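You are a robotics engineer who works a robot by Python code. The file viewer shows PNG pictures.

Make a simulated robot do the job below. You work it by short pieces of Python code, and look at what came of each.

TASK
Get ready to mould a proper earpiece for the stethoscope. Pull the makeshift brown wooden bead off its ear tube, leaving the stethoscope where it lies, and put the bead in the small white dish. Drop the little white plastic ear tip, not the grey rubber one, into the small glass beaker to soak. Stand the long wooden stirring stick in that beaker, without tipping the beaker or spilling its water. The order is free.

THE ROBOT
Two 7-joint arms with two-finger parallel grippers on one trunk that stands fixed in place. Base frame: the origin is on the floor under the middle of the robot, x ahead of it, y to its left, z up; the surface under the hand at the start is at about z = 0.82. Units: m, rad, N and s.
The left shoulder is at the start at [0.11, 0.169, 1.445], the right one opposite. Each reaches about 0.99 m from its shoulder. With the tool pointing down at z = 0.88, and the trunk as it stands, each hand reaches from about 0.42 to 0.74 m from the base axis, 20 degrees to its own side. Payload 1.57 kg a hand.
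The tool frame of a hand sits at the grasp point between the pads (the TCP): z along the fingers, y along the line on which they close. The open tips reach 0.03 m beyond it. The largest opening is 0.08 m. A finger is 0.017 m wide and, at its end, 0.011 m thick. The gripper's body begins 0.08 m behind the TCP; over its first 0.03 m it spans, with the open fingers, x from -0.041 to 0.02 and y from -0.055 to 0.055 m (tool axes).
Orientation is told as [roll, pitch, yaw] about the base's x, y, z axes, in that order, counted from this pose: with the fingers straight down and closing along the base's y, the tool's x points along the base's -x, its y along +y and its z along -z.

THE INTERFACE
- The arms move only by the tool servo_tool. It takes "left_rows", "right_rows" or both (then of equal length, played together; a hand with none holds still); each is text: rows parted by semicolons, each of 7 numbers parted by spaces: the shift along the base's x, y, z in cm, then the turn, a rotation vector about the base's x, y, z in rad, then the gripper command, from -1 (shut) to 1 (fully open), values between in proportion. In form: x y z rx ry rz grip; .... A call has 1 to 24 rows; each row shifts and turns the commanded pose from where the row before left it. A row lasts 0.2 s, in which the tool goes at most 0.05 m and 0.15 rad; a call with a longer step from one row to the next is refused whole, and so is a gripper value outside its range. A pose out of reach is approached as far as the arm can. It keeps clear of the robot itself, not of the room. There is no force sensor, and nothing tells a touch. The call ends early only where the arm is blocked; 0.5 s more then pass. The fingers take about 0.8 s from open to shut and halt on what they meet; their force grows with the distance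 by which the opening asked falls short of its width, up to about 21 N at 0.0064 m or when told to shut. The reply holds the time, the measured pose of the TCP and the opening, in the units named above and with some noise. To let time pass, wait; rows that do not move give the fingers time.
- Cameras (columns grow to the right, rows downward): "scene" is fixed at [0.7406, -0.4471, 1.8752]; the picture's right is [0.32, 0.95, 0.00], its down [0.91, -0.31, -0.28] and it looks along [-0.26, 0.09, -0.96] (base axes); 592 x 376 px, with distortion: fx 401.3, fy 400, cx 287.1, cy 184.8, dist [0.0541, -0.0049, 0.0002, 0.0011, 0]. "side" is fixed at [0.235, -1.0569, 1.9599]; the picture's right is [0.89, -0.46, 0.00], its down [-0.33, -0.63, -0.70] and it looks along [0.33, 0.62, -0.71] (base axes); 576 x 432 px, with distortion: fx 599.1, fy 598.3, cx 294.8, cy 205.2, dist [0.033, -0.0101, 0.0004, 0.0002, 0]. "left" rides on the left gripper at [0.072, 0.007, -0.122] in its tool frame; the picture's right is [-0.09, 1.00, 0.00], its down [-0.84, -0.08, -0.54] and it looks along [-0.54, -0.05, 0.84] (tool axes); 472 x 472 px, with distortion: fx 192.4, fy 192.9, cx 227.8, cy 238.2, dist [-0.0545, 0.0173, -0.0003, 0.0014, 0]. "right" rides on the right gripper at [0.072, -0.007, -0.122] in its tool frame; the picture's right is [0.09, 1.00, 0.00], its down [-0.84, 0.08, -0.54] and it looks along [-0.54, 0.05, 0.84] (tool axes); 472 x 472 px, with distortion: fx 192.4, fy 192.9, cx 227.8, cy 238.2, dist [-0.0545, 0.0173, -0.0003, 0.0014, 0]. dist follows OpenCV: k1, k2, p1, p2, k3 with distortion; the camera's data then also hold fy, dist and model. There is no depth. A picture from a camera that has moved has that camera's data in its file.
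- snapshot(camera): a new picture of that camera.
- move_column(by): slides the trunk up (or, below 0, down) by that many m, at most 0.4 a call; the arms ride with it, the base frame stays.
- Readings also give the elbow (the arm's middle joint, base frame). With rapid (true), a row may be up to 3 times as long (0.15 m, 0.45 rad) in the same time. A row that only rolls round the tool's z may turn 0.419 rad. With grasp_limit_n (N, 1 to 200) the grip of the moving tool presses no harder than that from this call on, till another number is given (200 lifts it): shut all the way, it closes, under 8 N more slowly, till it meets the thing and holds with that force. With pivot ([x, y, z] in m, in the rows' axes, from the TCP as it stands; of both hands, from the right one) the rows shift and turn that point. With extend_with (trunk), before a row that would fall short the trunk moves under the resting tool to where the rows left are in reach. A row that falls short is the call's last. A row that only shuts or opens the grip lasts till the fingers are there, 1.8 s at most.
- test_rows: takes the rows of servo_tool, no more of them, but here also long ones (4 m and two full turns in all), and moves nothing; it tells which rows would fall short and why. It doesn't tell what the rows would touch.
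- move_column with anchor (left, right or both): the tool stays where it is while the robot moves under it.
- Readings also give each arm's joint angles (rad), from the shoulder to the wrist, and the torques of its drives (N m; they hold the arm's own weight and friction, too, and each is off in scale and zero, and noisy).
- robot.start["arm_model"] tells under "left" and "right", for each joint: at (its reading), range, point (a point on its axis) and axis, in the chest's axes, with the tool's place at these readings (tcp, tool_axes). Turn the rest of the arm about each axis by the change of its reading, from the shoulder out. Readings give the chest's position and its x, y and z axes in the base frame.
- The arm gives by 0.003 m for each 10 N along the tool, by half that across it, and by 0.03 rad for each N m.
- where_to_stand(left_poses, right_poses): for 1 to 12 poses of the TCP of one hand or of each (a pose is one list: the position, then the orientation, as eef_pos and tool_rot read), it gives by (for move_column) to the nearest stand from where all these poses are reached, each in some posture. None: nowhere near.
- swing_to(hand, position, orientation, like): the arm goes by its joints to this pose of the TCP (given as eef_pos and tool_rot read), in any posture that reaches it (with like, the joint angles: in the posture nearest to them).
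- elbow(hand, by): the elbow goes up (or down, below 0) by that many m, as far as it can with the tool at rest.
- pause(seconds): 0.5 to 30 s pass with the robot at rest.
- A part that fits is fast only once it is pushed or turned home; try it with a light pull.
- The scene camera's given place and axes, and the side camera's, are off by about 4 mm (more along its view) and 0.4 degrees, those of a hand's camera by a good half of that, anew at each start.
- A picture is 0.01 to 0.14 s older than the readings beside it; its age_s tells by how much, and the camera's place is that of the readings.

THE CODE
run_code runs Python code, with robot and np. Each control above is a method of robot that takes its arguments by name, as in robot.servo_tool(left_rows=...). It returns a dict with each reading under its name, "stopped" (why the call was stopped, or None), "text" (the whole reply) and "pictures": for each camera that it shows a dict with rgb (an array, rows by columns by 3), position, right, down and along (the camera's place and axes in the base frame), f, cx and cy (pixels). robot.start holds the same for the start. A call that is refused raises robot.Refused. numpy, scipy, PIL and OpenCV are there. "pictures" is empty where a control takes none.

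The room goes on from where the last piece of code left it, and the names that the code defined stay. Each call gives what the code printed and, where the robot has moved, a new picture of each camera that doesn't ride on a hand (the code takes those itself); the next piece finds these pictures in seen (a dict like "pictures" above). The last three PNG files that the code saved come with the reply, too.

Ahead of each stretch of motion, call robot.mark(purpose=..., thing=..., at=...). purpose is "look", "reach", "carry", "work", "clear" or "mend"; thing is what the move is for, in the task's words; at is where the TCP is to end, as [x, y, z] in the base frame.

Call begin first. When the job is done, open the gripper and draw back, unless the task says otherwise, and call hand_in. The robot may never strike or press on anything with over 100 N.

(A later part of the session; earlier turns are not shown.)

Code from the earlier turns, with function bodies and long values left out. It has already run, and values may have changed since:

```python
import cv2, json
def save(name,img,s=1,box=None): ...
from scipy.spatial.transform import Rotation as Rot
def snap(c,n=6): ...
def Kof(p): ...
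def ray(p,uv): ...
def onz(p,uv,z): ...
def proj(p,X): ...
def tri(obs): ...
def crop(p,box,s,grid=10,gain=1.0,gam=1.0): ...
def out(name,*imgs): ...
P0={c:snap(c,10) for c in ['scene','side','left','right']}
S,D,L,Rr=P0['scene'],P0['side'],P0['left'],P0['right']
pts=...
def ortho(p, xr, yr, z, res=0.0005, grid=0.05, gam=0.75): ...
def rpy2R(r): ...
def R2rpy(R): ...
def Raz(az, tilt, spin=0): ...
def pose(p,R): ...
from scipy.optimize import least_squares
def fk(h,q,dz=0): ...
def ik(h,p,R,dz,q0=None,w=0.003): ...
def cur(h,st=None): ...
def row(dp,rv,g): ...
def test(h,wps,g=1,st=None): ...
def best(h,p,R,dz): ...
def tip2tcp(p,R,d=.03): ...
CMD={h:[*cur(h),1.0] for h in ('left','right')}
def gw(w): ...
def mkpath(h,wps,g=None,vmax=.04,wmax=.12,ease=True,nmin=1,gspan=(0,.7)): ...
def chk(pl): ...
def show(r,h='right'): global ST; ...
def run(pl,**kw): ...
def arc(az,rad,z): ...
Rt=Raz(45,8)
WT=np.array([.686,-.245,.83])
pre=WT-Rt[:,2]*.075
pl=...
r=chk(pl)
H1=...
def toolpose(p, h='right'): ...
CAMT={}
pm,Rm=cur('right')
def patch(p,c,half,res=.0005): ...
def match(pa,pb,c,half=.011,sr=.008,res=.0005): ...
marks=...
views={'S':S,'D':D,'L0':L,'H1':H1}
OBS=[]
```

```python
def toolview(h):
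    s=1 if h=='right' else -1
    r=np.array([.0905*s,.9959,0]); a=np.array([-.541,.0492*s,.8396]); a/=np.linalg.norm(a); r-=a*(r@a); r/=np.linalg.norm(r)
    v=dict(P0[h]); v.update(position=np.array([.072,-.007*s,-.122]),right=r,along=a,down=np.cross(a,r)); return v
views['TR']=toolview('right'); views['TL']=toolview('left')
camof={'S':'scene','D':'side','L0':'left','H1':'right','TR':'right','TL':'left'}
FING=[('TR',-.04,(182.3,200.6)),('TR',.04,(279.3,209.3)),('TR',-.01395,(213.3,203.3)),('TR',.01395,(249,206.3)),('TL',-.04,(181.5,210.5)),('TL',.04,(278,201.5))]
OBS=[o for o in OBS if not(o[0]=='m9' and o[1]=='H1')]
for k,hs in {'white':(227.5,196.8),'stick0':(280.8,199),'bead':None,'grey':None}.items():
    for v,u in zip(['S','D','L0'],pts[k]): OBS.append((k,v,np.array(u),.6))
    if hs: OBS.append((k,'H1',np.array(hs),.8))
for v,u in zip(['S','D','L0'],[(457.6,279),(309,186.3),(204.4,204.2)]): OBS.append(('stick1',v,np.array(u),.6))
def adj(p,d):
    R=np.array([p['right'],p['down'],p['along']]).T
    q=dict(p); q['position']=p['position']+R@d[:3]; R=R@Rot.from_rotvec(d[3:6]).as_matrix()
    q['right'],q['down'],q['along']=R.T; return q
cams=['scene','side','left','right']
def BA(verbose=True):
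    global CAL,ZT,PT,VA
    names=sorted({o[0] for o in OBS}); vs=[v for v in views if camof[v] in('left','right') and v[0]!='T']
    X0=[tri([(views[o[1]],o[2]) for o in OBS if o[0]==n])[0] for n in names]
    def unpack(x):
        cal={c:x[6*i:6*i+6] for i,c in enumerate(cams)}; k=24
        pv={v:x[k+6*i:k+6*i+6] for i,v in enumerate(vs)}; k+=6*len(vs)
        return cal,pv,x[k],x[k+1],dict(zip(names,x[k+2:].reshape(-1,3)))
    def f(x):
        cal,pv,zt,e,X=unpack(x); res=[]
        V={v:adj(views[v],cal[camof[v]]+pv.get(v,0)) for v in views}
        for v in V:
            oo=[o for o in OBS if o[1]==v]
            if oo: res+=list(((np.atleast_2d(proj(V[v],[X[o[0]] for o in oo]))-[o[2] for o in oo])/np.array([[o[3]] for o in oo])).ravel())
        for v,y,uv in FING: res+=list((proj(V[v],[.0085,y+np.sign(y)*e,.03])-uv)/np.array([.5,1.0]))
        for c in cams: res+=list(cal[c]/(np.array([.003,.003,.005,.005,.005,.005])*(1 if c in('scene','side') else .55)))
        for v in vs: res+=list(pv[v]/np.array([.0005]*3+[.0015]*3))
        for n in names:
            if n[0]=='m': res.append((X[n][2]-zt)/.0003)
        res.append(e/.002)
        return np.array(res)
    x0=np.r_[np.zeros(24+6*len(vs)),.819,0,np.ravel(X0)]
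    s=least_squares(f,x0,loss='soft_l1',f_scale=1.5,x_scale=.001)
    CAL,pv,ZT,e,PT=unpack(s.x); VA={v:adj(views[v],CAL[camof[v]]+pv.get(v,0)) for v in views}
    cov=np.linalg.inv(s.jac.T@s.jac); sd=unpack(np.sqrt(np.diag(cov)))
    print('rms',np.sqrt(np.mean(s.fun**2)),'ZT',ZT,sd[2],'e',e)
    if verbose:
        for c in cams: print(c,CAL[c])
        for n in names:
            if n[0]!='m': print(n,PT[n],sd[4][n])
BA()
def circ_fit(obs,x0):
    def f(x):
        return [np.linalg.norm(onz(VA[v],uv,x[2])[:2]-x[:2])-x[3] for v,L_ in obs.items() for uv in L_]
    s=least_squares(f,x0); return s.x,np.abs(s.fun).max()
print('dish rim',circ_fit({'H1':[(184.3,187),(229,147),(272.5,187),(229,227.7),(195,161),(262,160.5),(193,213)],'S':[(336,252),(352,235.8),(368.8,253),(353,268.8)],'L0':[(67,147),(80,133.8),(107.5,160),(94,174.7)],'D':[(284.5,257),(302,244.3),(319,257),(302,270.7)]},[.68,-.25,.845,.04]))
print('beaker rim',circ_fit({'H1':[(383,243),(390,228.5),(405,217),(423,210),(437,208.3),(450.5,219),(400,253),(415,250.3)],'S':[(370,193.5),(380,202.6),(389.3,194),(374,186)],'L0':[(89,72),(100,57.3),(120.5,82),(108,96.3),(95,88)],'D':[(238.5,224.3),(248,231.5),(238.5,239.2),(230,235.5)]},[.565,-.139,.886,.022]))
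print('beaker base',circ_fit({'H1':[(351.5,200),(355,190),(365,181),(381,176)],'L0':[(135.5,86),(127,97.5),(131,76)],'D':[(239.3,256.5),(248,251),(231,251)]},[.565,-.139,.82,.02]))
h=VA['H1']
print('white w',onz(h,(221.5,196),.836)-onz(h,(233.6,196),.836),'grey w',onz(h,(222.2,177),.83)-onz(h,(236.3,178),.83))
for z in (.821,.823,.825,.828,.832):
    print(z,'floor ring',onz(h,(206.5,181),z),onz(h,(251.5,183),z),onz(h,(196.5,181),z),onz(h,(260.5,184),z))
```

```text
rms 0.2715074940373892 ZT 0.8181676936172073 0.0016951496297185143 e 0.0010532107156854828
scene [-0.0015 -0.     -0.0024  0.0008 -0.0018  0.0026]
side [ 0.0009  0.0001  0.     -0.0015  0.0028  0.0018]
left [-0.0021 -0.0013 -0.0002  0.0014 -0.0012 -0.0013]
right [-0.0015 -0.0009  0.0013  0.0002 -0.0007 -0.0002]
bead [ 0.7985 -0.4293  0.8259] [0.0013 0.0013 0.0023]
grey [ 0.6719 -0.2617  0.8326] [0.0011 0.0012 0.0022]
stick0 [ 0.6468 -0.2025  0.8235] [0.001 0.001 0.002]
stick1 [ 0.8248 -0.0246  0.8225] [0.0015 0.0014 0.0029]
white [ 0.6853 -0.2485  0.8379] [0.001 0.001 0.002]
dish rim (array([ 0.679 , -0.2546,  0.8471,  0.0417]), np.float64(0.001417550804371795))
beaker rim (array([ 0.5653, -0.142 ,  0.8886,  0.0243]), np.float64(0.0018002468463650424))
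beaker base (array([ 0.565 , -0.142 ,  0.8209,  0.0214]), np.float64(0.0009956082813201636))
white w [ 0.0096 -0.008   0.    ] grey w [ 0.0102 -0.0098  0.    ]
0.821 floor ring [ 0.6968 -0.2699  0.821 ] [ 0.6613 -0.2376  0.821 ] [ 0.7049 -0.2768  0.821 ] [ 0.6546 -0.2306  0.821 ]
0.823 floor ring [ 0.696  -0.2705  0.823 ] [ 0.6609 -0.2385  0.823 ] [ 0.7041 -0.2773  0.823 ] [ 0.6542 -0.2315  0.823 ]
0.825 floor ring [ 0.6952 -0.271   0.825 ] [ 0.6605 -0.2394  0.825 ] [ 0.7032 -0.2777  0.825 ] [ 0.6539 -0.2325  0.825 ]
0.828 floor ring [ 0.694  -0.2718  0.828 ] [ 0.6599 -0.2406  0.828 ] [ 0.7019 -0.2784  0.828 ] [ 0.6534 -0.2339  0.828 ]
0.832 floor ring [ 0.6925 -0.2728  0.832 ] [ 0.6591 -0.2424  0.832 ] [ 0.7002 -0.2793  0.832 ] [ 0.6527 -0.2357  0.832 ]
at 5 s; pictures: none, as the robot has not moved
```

```python
tgt=tip2tcp([.6858,-.2480,.8295],Rt)
pl=mkpath('right',[(tgt-Rt[:,2]*.02,Rt),(tgt,Rt)],g=gw(.022),vmax=.014,gspan=(0,.5))
r=chk(pl)
def hs(name=None,n=6,h='right'):
    p=snap(h,n); 
    if name: views[name]=p; camof[name]=h
    return adj(p,CAL[h])
if 'every row' in r['text']:
    robot.mark(purpose='reach',thing='white plastic ear tip',at=tgt.tolist())
    run(pl)
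    H2=hs('H2')
    print(proj(H2,PT['white']),proj(H2,PT['grey']))
    out('b.png',crop(H2,(160,140,300,280),7))
```

```text
4 rows: every row is in reach
t 6.2 stopped None tcp [ 0.6816 -0.2503  0.8591] err [-1.2  0.7 -0.1] roterr [ 0.002  0.003 -0.001] w 0.0225
  q [-0.339, 0.471, 0.354, -0.066, 0.255, -0.379, -1.248] tau [0.5, 12.84, 0.62, 2.37, 0.16, 0.01, -0.03] elbow [0.498, -0.2119, 1.2096] chest [0.0042, -0.0012, 1.3605]
[228.3813 219.8019] [230.7623 196.4036]
at 6 s; pictures: scene, side, b.png
```

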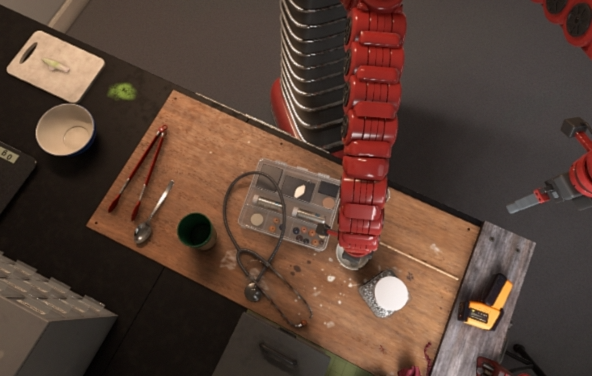

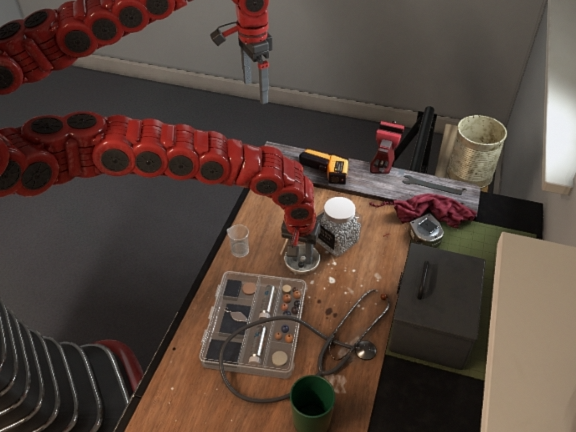

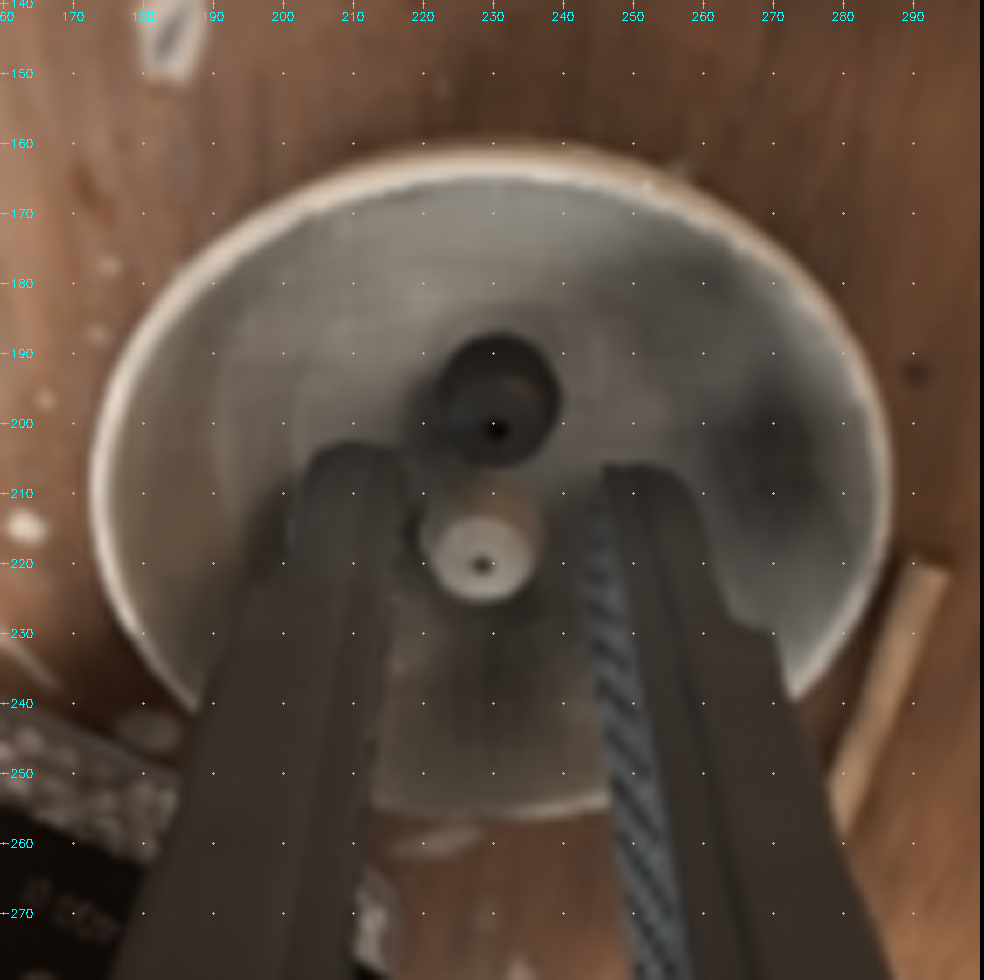

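```python
def grip(h,g,n=1,**kw):
    r=robot.servo_tool(**{h+'_rows':';'.join([row([0,0,0],[0,0,0],g)]*n)},**kw); CMD[h][2]=g; show(r,h); return r
tgt=CMD['right'][0]+np.array([0,0,-.003])-Rt[:,1]*.0012
pl=mkpath('right',[(tgt,Rt)],g=gw(.018),gspan=(0,1))
pl['rows'].append(row([0,0,0],[0,0,0],-1)); pl['end'][2]=-1
robot.mark(purpose='reach',thing='white plastic ear tip',at=tgt.tolist())
r=run(pl,grasp_limit_n=10)
H3=hs()
out('b.png',crop(H3,(160,140,300,280),7))
```

```text
t 7.4 stopped None tcp [ 0.6829 -0.2518  0.8586] err [-0.8  0.   2.4] roterr [ 0.003 -0.002 -0.003] w 0.0129
  q [-0.319, 0.464, 0.342, -0.056, 0.265, -0.386, -1.237] tau [-1.53, 2.09, -0.43, -5.52, -0.1, -2.02, -0.1] elbow [0.4962, -0.2147, 1.2044] chest [0.0048, 0.0004, 1.3602]
at 7 s; pictures: scene, side, b.png
```

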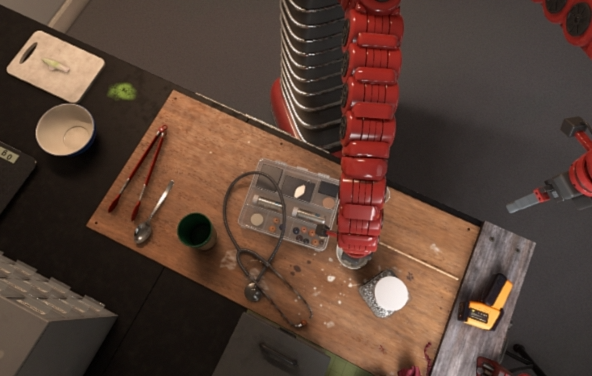

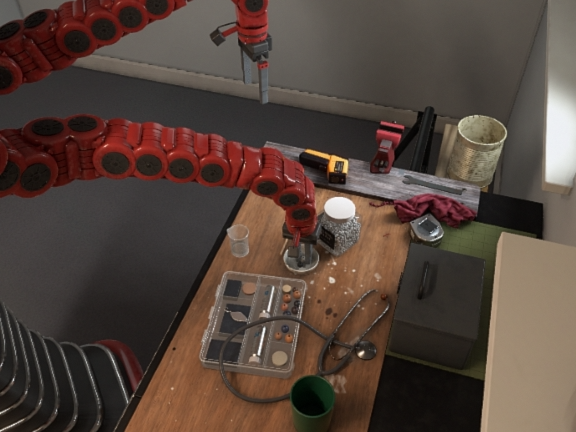

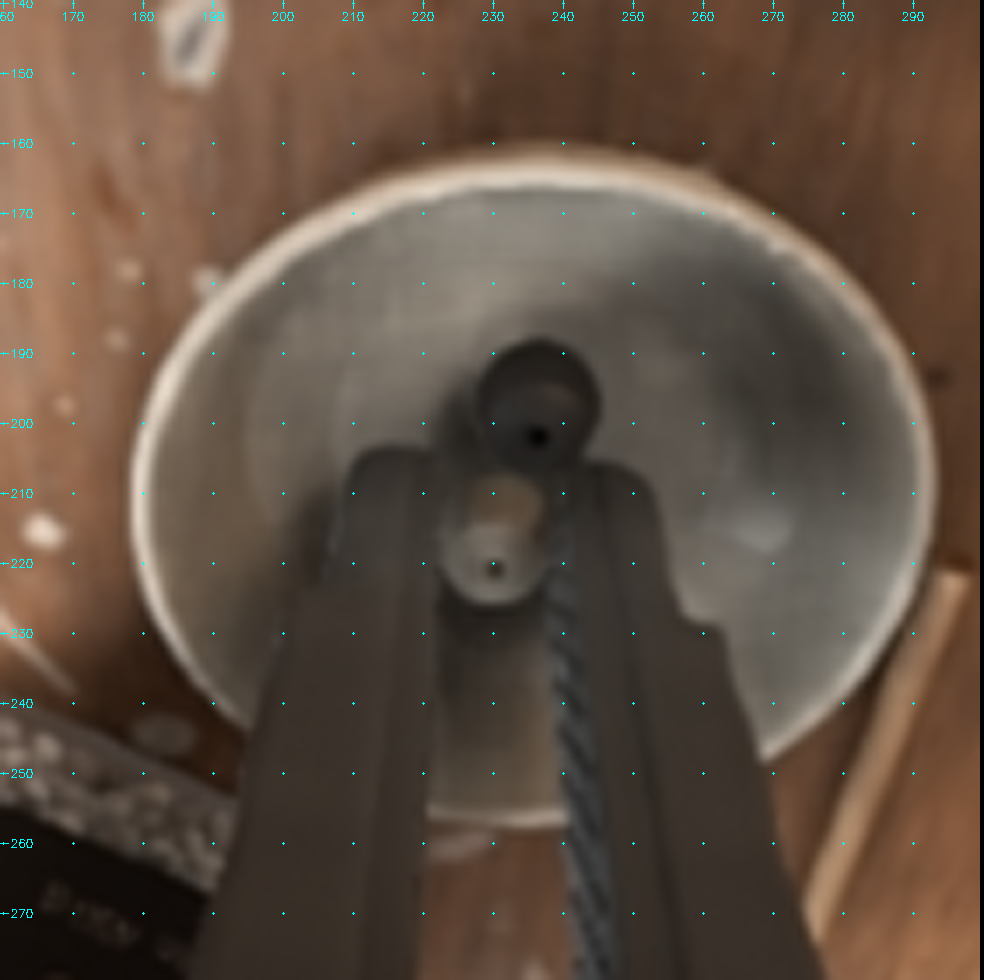

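```python
BK=np.array([.5652,-.142,.8886])
Rv=Raz(45,0)
p0=CMD['right'][0]
end=np.array([BK[0],BK[1],.896+.03])
pl=mkpath('right',[(p0+[-.002,-.002,.04],Rt),(np.array([.655,-.225,.94]),Raz(45,6)),(np.array([.59,-.165,.944]),Raz(45,2)),(end,Rv)],vmax=.028)
r=chk(pl)
if 'every row' in r['text']:
    robot.mark(purpose='carry',thing='white plastic ear tip',at=end.tolist())
    run(pl)
    H4=hs('H4'); L4=hs(h='left')
    out('a.png',crop(H4,(160,140,300,280),7))
    out('b.png',crop(L4,(50,10,160,120),7),crop(snap('side'),(205,185,325,285),7))
    print(proj(H4,BK))
```

```text
9 rows: every row is in reach
t 10.7 stopped None tcp [ 0.5636 -0.1404  0.9256] err [-1.6  1.6 -0.4] roterr [-0.003  0.    -0.001] w 0.0128
  q [-0.476, 0.169, 0.536, 0.396, 1.072, -0.695, -0.3] tau [-0.77, 9.44, 3.36, 1.25, -0.21, -0.05, -0.07] elbow [0.3908, -0.2281, 1.1441] chest [0.0042, 0.0009, 1.3628]
[227.0526 210.1445]
at 11 s; pictures: scene, side, a.png, b.png
```

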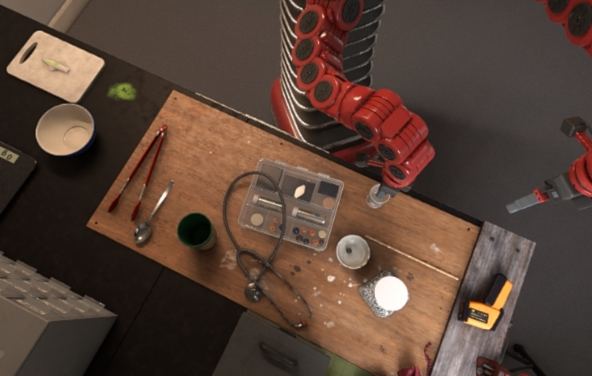

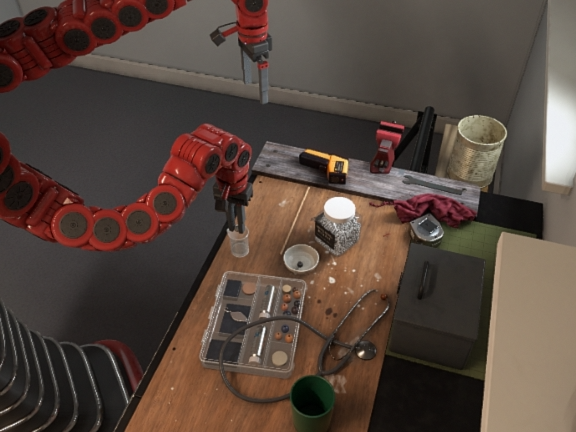

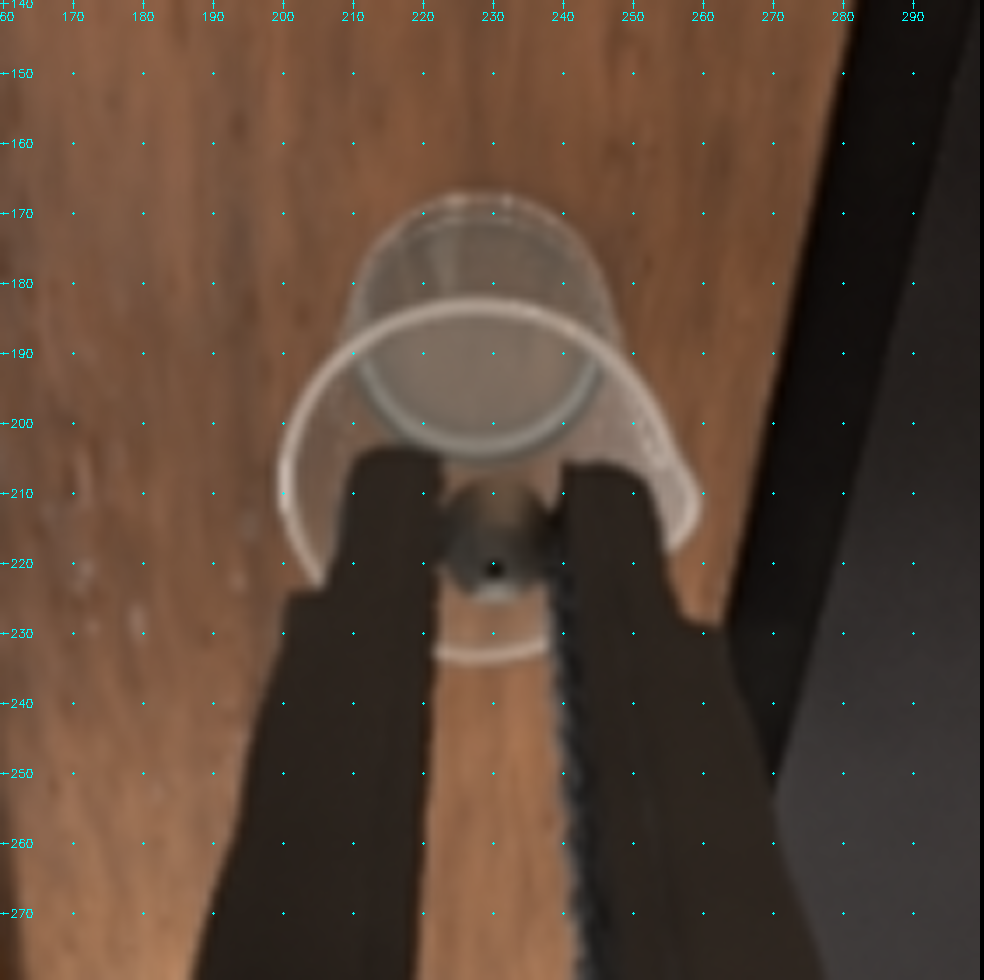

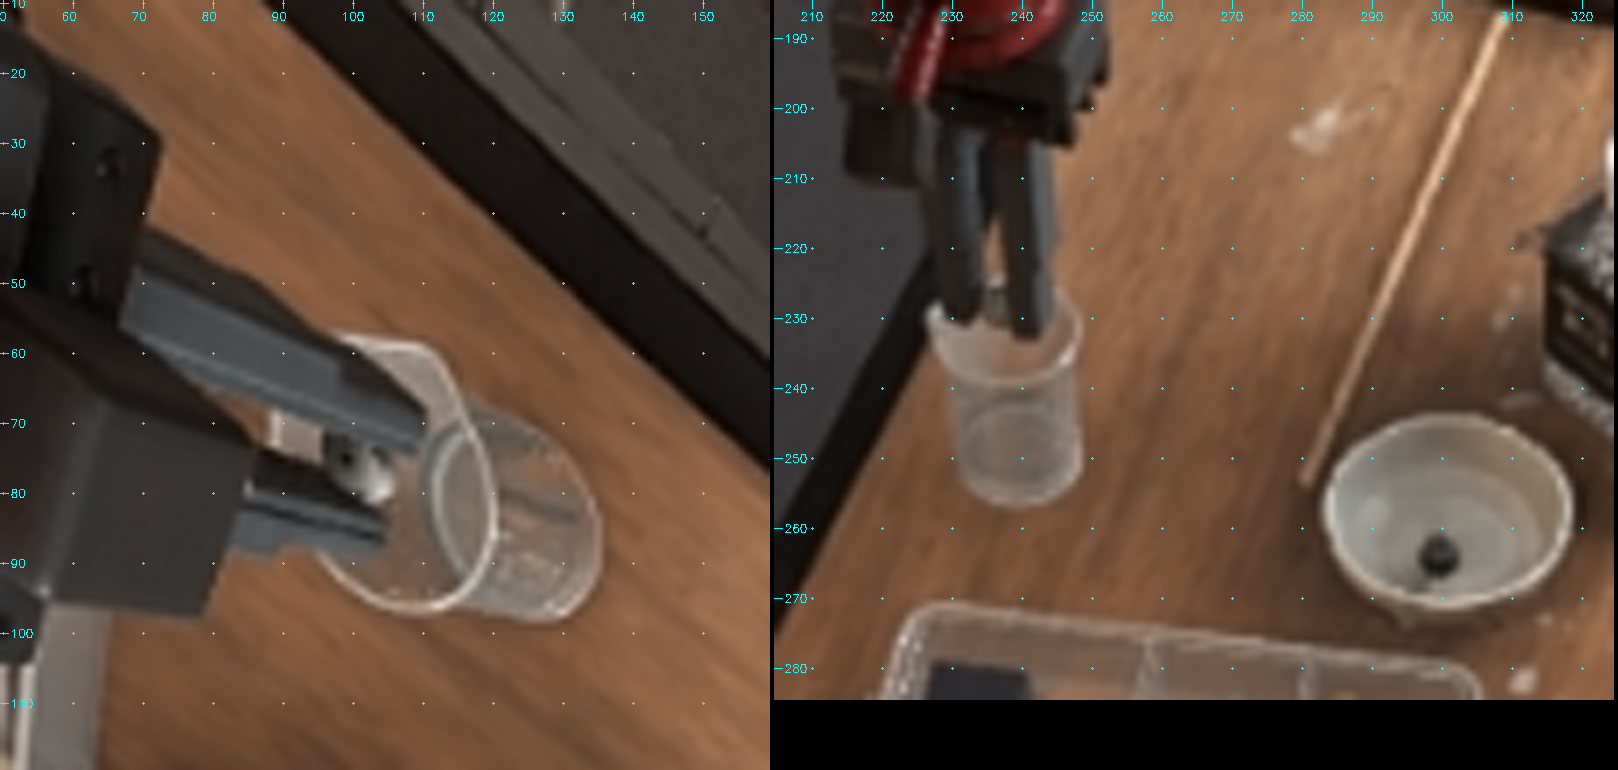

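```python
robot.mark(purpose='clear',thing='white plastic ear tip',at=CMD['right'][0].tolist())
r=grip('right',gw(.028))
H5=hs('H5'); L5=hs(h='left')
out('a.png',crop(H5,(160,140,300,280),7))
out('b.png',crop(L5,(50,10,160,120),7),crop(snap('side'),(205,185,325,285),7))
```

```text
t 11.5 stopped None tcp [ 0.5638 -0.1403  0.9258] err [-1.4  1.7 -0.2] roterr [-0.003  0.003 -0.001] w 0.0275
  q [-0.478, 0.169, 0.536, 0.394, 1.072, -0.695, -0.302] tau [-0.27, 10.06, 3.06, 0.97, -0.06, 0.08, -0.04] elbow [0.3908, -0.2281, 1.1441] chest [0.0042, 0.0009, 1.3628]
at 12 s; pictures: scene, side, a.png, b.png
```

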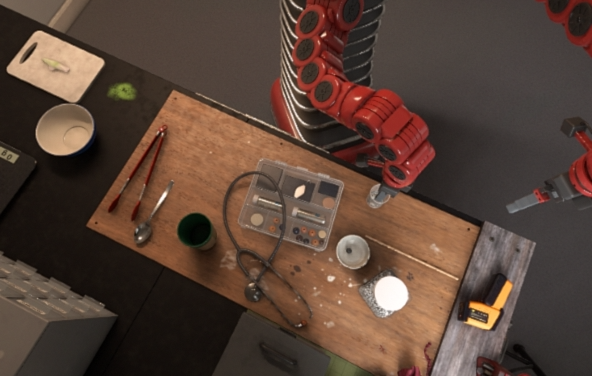

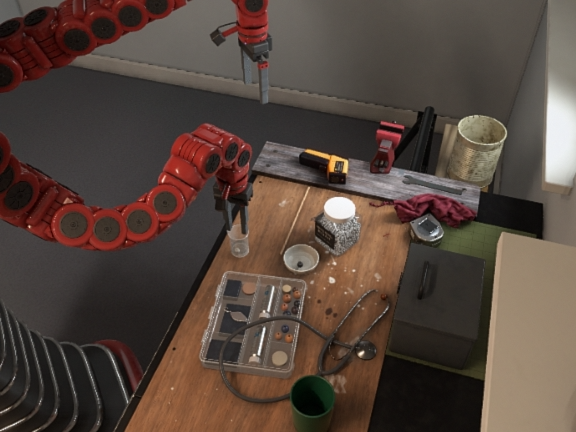

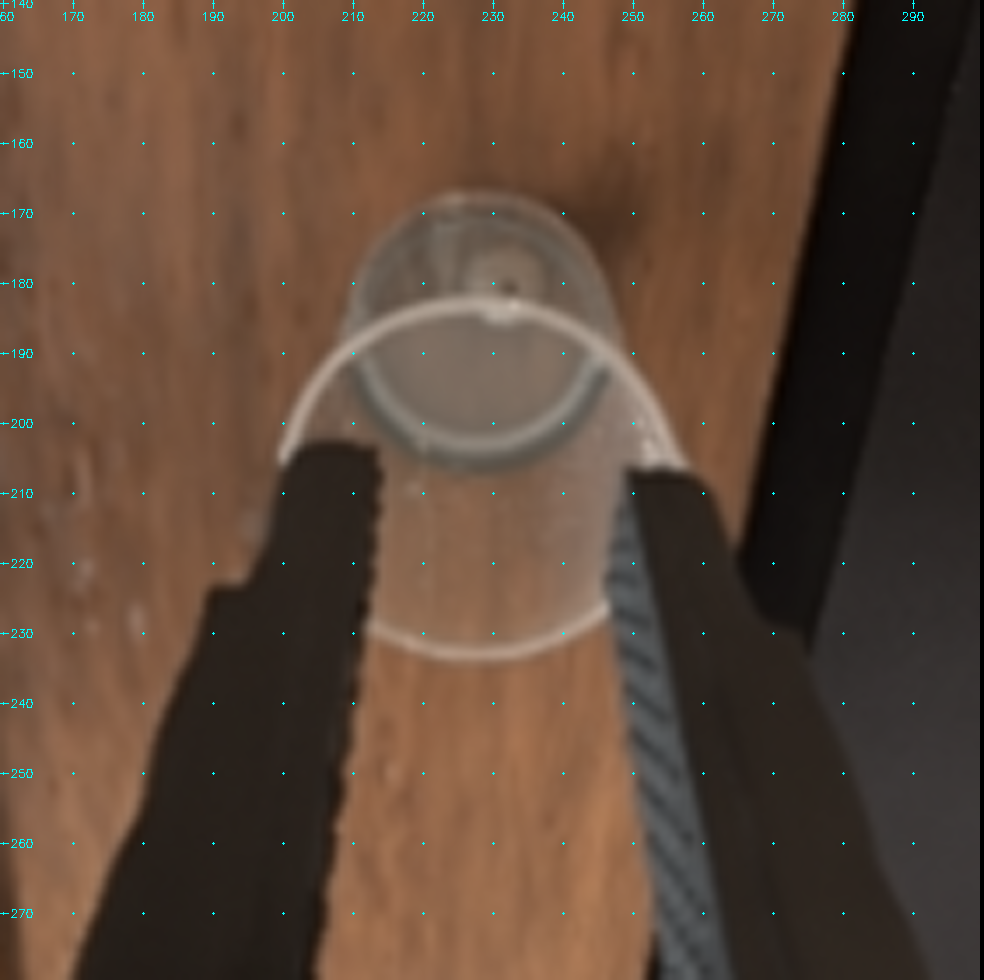

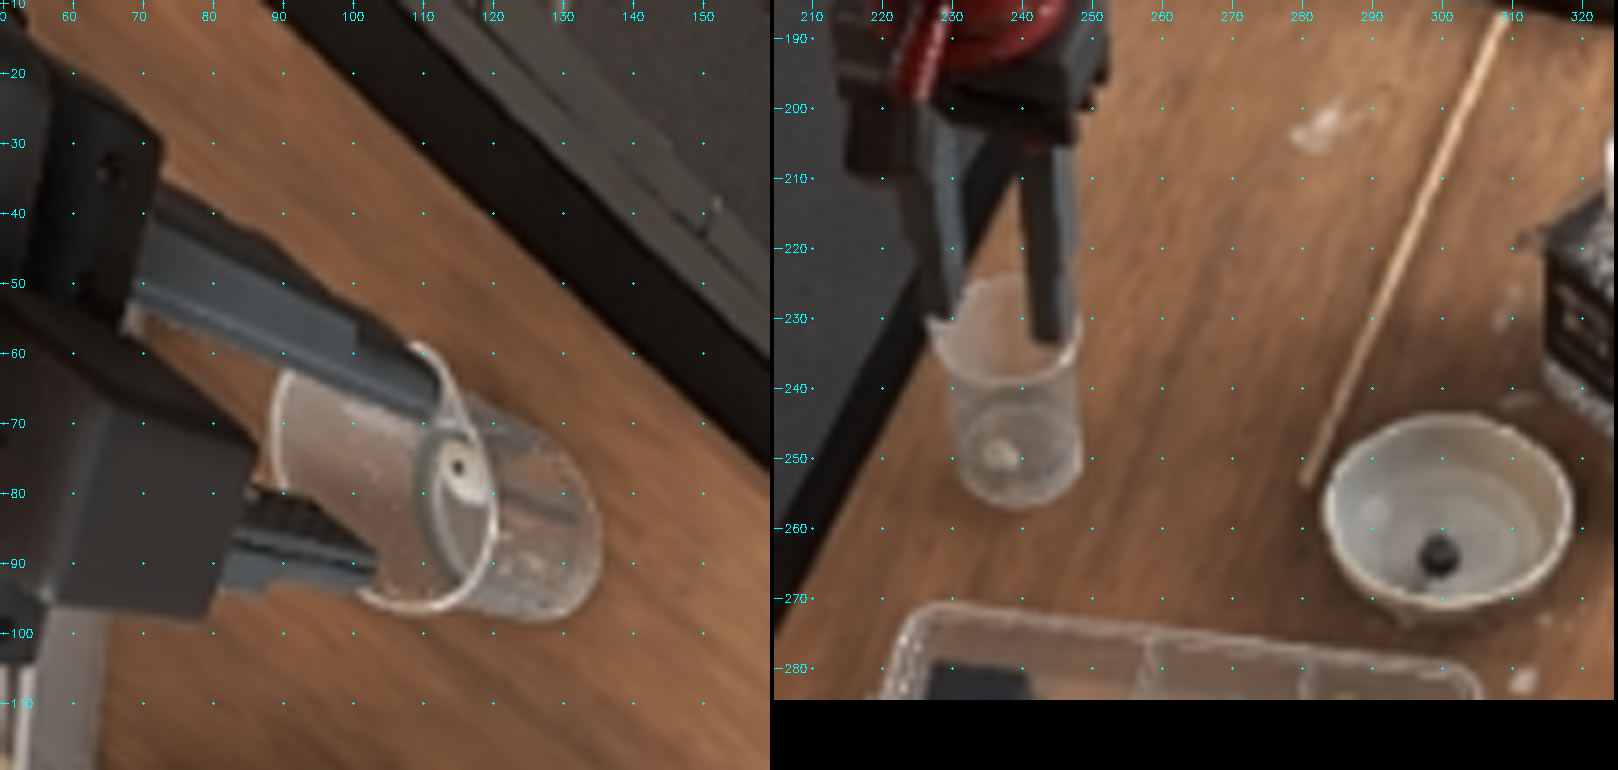

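```python
h=VA['H1']
print('tip in beaker',tri([(H5,(232.3,181)),(L5,(115,76.2))]))
for z in (.823,.826,.829):
    print(z,'hole',onz(h,(11,131),z),'othertip',onz(h,(22.5,137.5),z),'bend',onz(h,(35,140),z),onz(h,(41,128),z))
print('other tip',tri([(VA['S'],(310.2,317.5)),(VA['D'],(377,290.3)),(h,(22.5,137.5))]))
out('a.png',ortho(VA['S'],(.74,.86),(-.50,-.36),.826,.00025,.02),ortho(VA['D'],(.74,.86),(-.50,-.36),.826,.00025,.02))
out('b.png',ortho(VA['L0'],(.74,.86),(-.50,-.36),.826,.00025,.02),ortho(h,(.74,.86),(-.50,-.36),.826,.00025,.02))
```

```text
tip in beaker (array([ 0.5551, -0.1475,  0.8366]), [0.0012, 0.0012])
0.823 hole [ 0.8012 -0.4236  0.823 ] othertip [ 0.7995 -0.4152  0.823 ] bend [ 0.7927 -0.4067  0.823 ] [ 0.7767 -0.4063  0.823 ]
0.826 hole [ 0.7984 -0.422   0.826 ] othertip [ 0.7967 -0.4137  0.826 ] bend [ 0.79   -0.4053  0.826 ] [ 0.7743 -0.4049  0.826 ]
0.829 hole [ 0.7956 -0.4204  0.829 ] othertip [ 0.7939 -0.4122  0.829 ] bend [ 0.7873 -0.404   0.829 ] [ 0.7718 -0.4036  0.829 ]
other tip (array([ 0.7929, -0.4105,  0.8307]), [0.0012, 0.0004, 0.0011])
at 12 s; pictures: a.png, b.png
```

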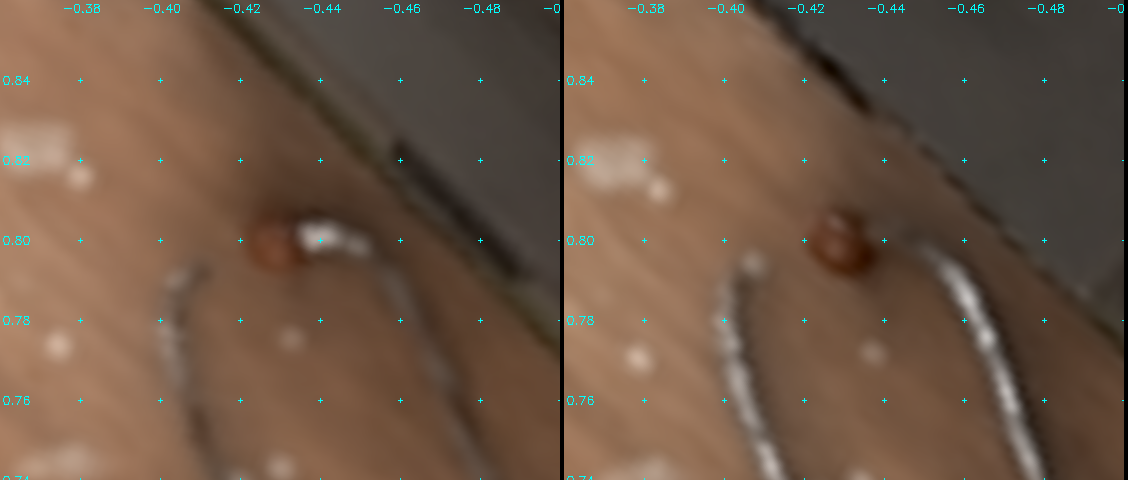

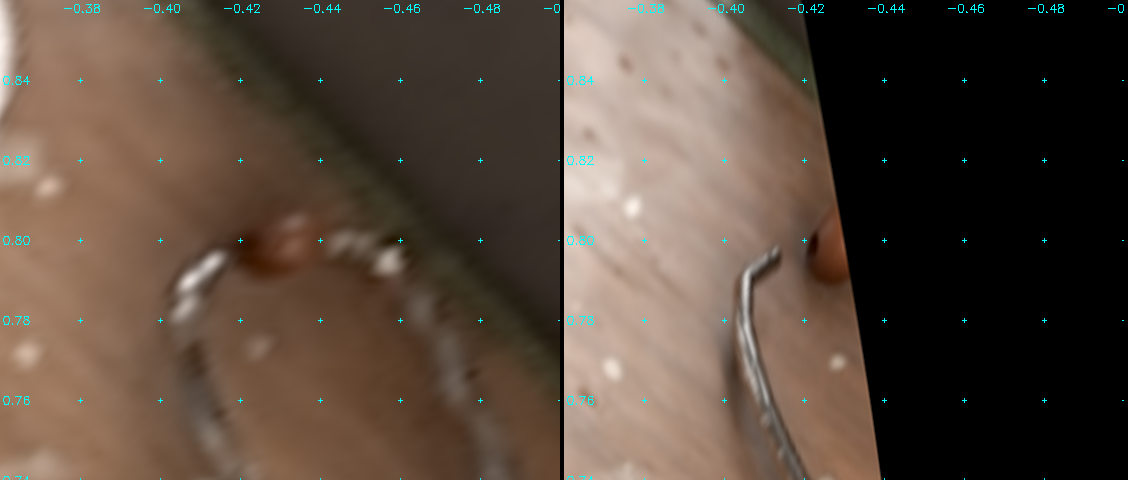

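```python
def addmarks(ref,others,cands,half=.011,thr=.85,sig=.6):
    n=0
    for c in cands:
        c=[c[0],c[1],ZT]; nm='m_%s_%.3f_%.3f'%(ref,c[0],c[1]); ok=[]
        pa=adj(views[ref],CAL[camof[ref]])
        for v in others:
            pb=adj(views[v],CAL[camof[v]])
            if (np.array(c)-pb['position'])@pb['along']<.05: continue
            uv,sc=match(pa,pb,c,half,.005)
            if uv is not None and sc>thr: OBS.append((nm,v,uv,sig)); ok.append((v,round(sc,2)))
        if ok: OBS.append((nm,ref,proj(pa,c),sig)); n+=1; print(nm,ok)
cands=[PT[n][:2] for n in PT if n[0]=='m']+[(.62,-.21),(.60,-.19),(.64,-.14),(.66,-.11),(.60,-.22),(.70,-.36),(.74,-.30)]
addmarks('H1',['H2','H5'],cands)
addmarks('H5',['S','L0'],[(.735,-.046),(.781,-.138),(.718,.058)])
OBS.append(('white','H2',np.array([228.4,220.3]),.5)); OBS.append(('stick0','H2',np.array([292.3,220.3]),.8))
BA()
```

```text
m_H1_0.914_-0.269 [('H2', 0.98)]
m_H1_0.693_-0.341 [('H2', 0.97)]
m_H1_0.721_-0.327 [('H2', 0.99)]
m_H1_0.782_-0.327 [('H2', 0.99)]
m_H1_0.774_-0.374 [('H2', 0.98)]
m_H1_0.731_-0.375 [('H2', 0.96)]
m_H1_0.752_-0.286 [('H2', 0.98)]
m_H1_0.822_-0.372 [('H2', 0.98)]
m_H1_0.677_-0.312 [('H2', 0.98)]
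m_H1_0.780_-0.138 [('H5', 0.89)]
m_H1_0.600_-0.190 [('H2', 0.92), ('H5', 0.86)]
m_H1_0.640_-0.140 [('H2', 0.92)]
m_H1_0.660_-0.110 [('H2', 0.96)]
m_H1_0.600_-0.220 [('H2', 0.94), ('H5', 0.89)]
m_H1_0.700_-0.360 [('H2', 0.95)]
m_H1_0.740_-0.300 [('H2', 0.96)]
m_H5_0.781_-0.138 [('S', 0.94), ('L0', 0.9)]
rms 0.24824737298395388 ZT 0.8179826961683202 0.0014573373255164065 e 0.0010138252615522266
scene [-0.0014  0.     -0.0021  0.0008 -0.0017  0.0028]
side [ 0.0009 -0.      0.0002 -0.0016  0.0029  0.0022]
left [-0.0021 -0.0013 -0.      0.0013 -0.0012 -0.0011]
right [-0.0014 -0.001   0.0015 -0.0001 -0.0016  0.0004]
bead [ 0.7985 -0.4292  0.8257] [0.0013 0.0012 0.0021]
grey [ 0.672  -0.2616  0.8324] [0.0011 0.0011 0.0021]
stick0 [ 0.6471 -0.2025  0.8232] [0.0008 0.001  0.0017]
stick1 [ 0.8249 -0.0245  0.8223] [0.0015 0.0014 0.0028]
white [ 0.6855 -0.2483  0.8382] [0.0008 0.0008 0.0017]
at 12 s; pictures: none, as the robot has not moved
```

```python
DZ=-.21
Rb=Raz(-58,40,180)
BD=np.array([.7985,-.4293,.8265])
CT=np.array([-.0035,0,.025])
gb=BD-Rb@CT
preb=gb-Rb[:,2]*.035+np.array([0,0,.012])
print('grasp',gb,'pre',preb,R2rpy(Rb))
for nm,p in (('grasp',gb),('pre',preb),('pull',gb+[-.002,.013,0])):
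    res=best('right',p,Rb,DZ); print(nm,[(r[0],fk('right',r[1],DZ)[2][3].round(2)) for r in res[:3]],res[0][1])
p0,Rc,_=CMD['right']
from scipy.spatial.transform import Slerp
sl=Slerp([0,1],Rot.from_matrix(np.array([Rc,Rb])))
e=preb-[0,0,DZ]
pl=mkpath('right',[(p0+[.035,-.025,.03],sl(.08).as_matrix()),(np.array([.70,-.26,1.02]),sl(.45).as_matrix()),(e,Rb)],g=gw(.03),vmax=.04,wmax=.125)
r=chk(pl)
```

```text
grasp [ 0.7914 -0.4179  0.8479] pre [ 0.7795 -0.3989  0.8867] [0.     0.6981 2.1293]
grasp [(np.float64(0.0), array([ 0.53, -0.24,  1.04])), (np.float64(0.0), array([ 0.53, -0.23,  1.04])), (np.float64(0.0), array([ 0.53, -0.24,  1.04]))] [ 0.0779  0.483   0.016   0.0846 -0.5407 -0.4483 -2.2352]
pre [(np.float64(0.0), array([ 0.53, -0.23,  1.13])), (np.float64(0.0), array([ 0.52, -0.21,  1.02])), (np.float64(0.0), array([ 0.51, -0.25,  1.08]))] [ 0.1635  0.5636 -0.0751 -0.0366 -0.6025 -0.3973 -2.0125]
pull [(np.float64(0.0), array([ 0.53, -0.23,  1.07])), (np.float64(0.0), array([ 0.53, -0.22,  1.07])), (np.float64(0.0), array([ 0.52, -0.24,  1.05]))] [ 0.106   0.5072 -0.0233  0.032  -0.5862 -0.4183 -2.1162]
13 rows: right hand would fall short: row 2 (row 2: joint 3, 6 at its end (1 is at the shoulder); short by 0.012 m and 0.035 rad; another posture of the arm reaches the last pose; with extend_with the robot looks for a place from which the rows are in reach)
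at 12 s; pictures: scene, side
```

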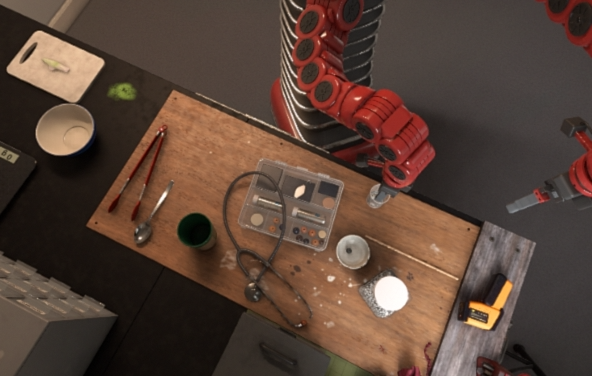

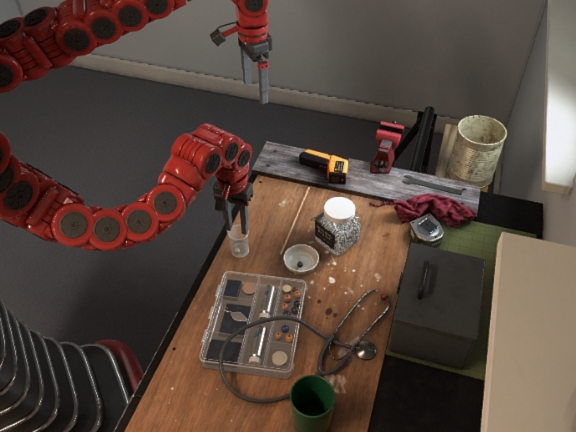

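```python
def yt(f_yaw,f_tilt):
    yaw=45+77*f_yaw
    # tilt about the world axis of the final tilt
    ax=np.array([np.sin(np.radians(-58)),-np.cos(np.radians(-58)),0])
    return Rot.from_rotvec(ax*np.radians(40*f_tilt)).as_matrix()@Raz(yaw,0)
print(np.abs(yt(1,1)-Rb).max())
pl=mkpath('right',[(p0+[.05,-.028,.016],yt(.12,0)),(np.array([.70,-.255,.995]),yt(.5,.3)),(e,Rb)],g=gw(.03),vmax=.04,wmax=.125)
r=chk(pl)
print(pl['P'].round(3))
```

```text
2.7755575615628914e-16
13 rows: every row is in reach
[[ 0.565 -0.142  0.926]
 [ 0.585 -0.152  0.932]
 [ 0.615 -0.17   0.942]
 [ 0.64  -0.19   0.954]
 [ 0.662 -0.211  0.967]
 [ 0.682 -0.232  0.98 ]
 [ 0.699 -0.253  0.994]
 [ 0.715 -0.276  1.009]
 [ 0.73  -0.299  1.024]
 [ 0.744 -0.322  1.041]
 [ 0.757 -0.346  1.058]
 [ 0.769 -0.37   1.075]
 [ 0.776 -0.389  1.089]
 [ 0.779 -0.399  1.097]]
at 12 s; pictures: scene, side
```

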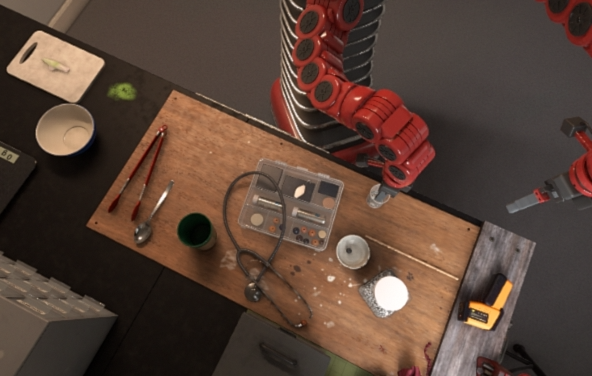

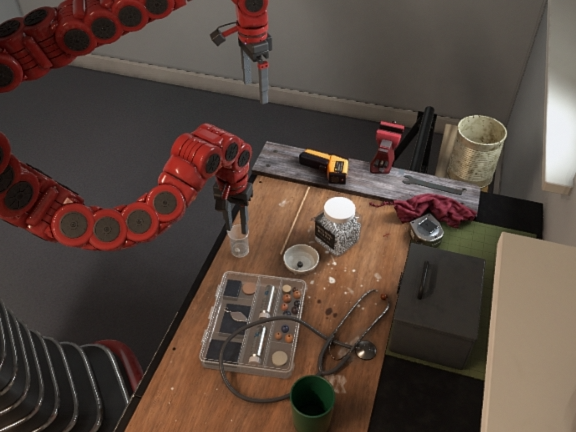

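```python
robot.mark(purpose='reach',thing='brown wooden bead',at=preb.tolist())
r=run(pl)
print('left',r['left_eef_pos'],r['left_elbow'],r['trunk travel left (down, up)'])
H6=hs('H6')
out('a.png',crop(H6,(0,0,472,472),2,grid=50,gam=.8))
```

```text
t 14.8 stopped None tcp [ 0.7768 -0.398   1.0995] err [-2.7  0.9  2.8] roterr [ 0.    -0.002 -0.001] w 0.0297
  q [-0.304, 0.454, 0.304, 0.134, -0.34, -0.468, -2.423] tau [-0.59, 13.71, 0.93, 2.55, -0.85, 0.3, -0.05] elbow [0.5039, -0.1974, 1.2589] chest [0.0053, -0.0014, 1.3611]
left [0.7139, 0.0472, 1.1572] [0.5186, 0.0893, 1.3994] [-0.759, 0.131]
at 15 s; pictures: scene, side, a.png
```

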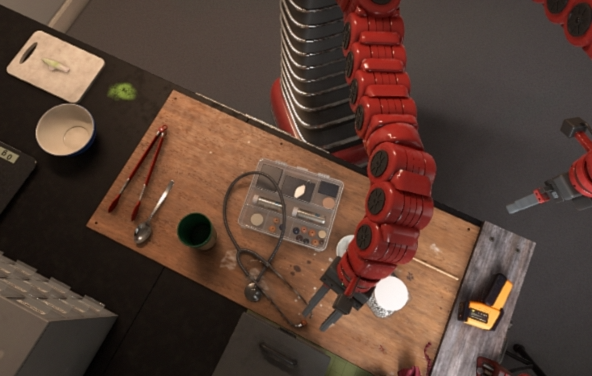

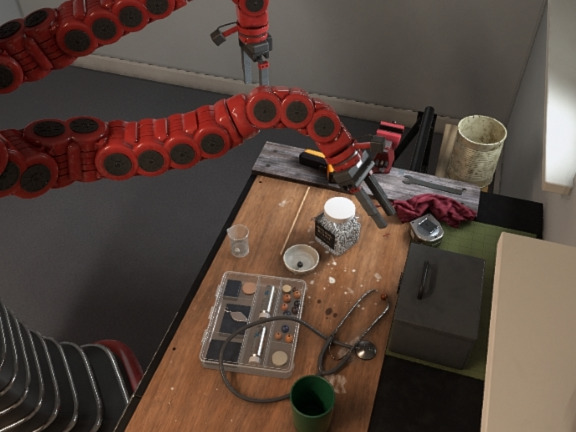

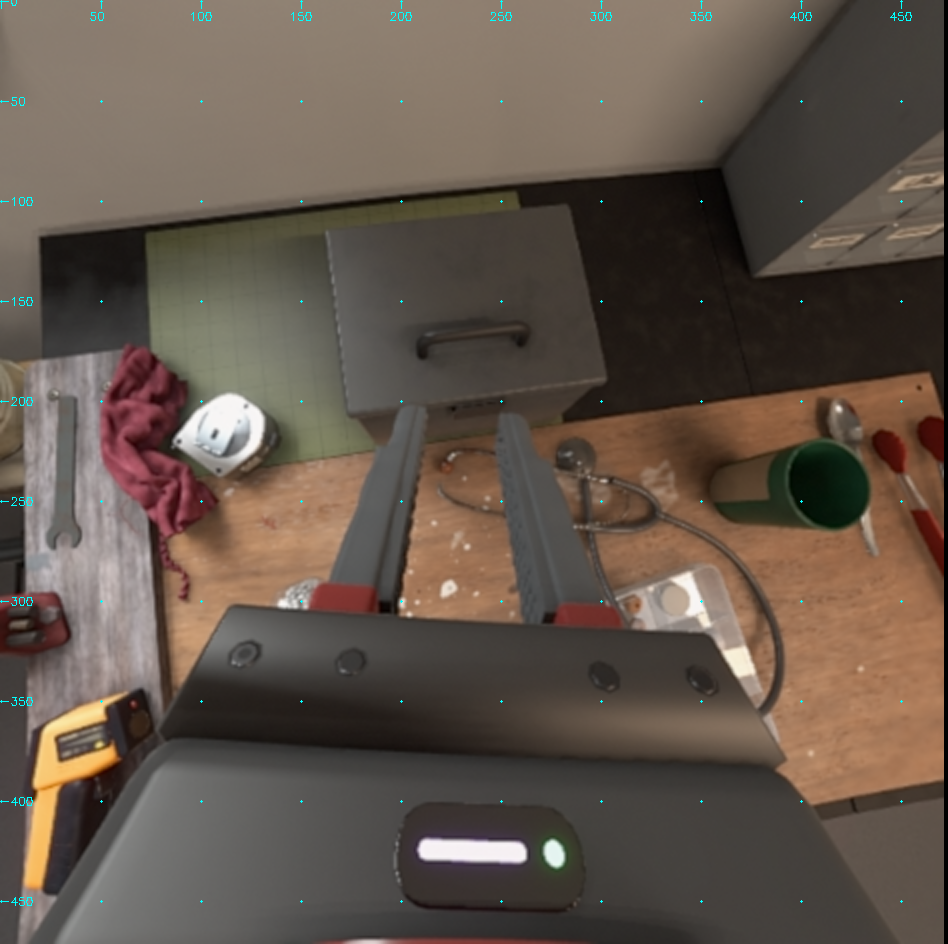

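```python
robot.mark(purpose='reach',thing='brown wooden bead',at=preb.tolist())
r=robot.move_column(by=DZ)
for h_ in CMD: CMD[h_][0]=CMD[h_][0]+[0,0,DZ]
show(r); print(r['text'])
H7=hs('H7',8); S7=adj(snap('scene',8),CAL['scene']); D7=adj(snap('side',8),CAL['side'])
out('a.png',crop(H7,(160,140,300,280),7,gam=.75))
out('b.png',crop(D7,(290,200,430,380),5,gam=.75),crop(S7,(230,220,410,350),5,gam=.75))
print(proj(H7,BD))
```

```text
t 18.3 stopped None tcp [ 0.7768 -0.396   0.8912] err [-2.7  2.9  4.5] roterr [ 0.    -0.002 -0.001] w 0.0297
  q [-0.312, 0.461, 0.307, 0.124, -0.351, -0.461, -2.421] tau [0.49, 13.66, 0.43, 3.45, -1.02, 0.39, -0.06] elbow [0.5065, -0.1949, 1.0538] chest [0.0043, -0.0009, 1.1509]
time_s: 18.3
left_eef_pos: [0.7133, 0.0472, 0.9471]
left_tool_rot: [0.002, 0.001, 0.003]
left_grip_width: 0.0801
left_joint angles: [-0.112, 0.621, -0.059, 0.014, 0.035, -0.637, 0.237]
left_joint torques: [-1.26, 12.73, 2.7, 3.76, -0.08, -0.25, 0.17]
left_elbow: [0.5202, 0.0936, 1.1919]
right_eef_pos: [0.7768, -0.396, 0.8912]
right_tool_rot: [-0.002, 0.699, 2.127]
right_grip_width: 0.0297
right_joint angles: [-0.312, 0.461, 0.307, 0.124, -0.351, -0.461, -2.421]
right_joint torques: [0.49, 13.66, 0.43, 3.45, -1.02, 0.39, -0.06]
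right_elbow: [0.5065, -0.1949, 1.0538]
trunk travel left (down, up): [-0.549, 0.341]
chest position: [0.0043, -0.0009, 1.1509]
chest axes: [[1.0, 0.0001, -0.0036], [-0.0001, 1.0, 0.0004], [0.0036, -0.0004, 1.0]]
[229.2104 206.6501]
at 18 s; pictures: scene, side, a.png, b.png
```

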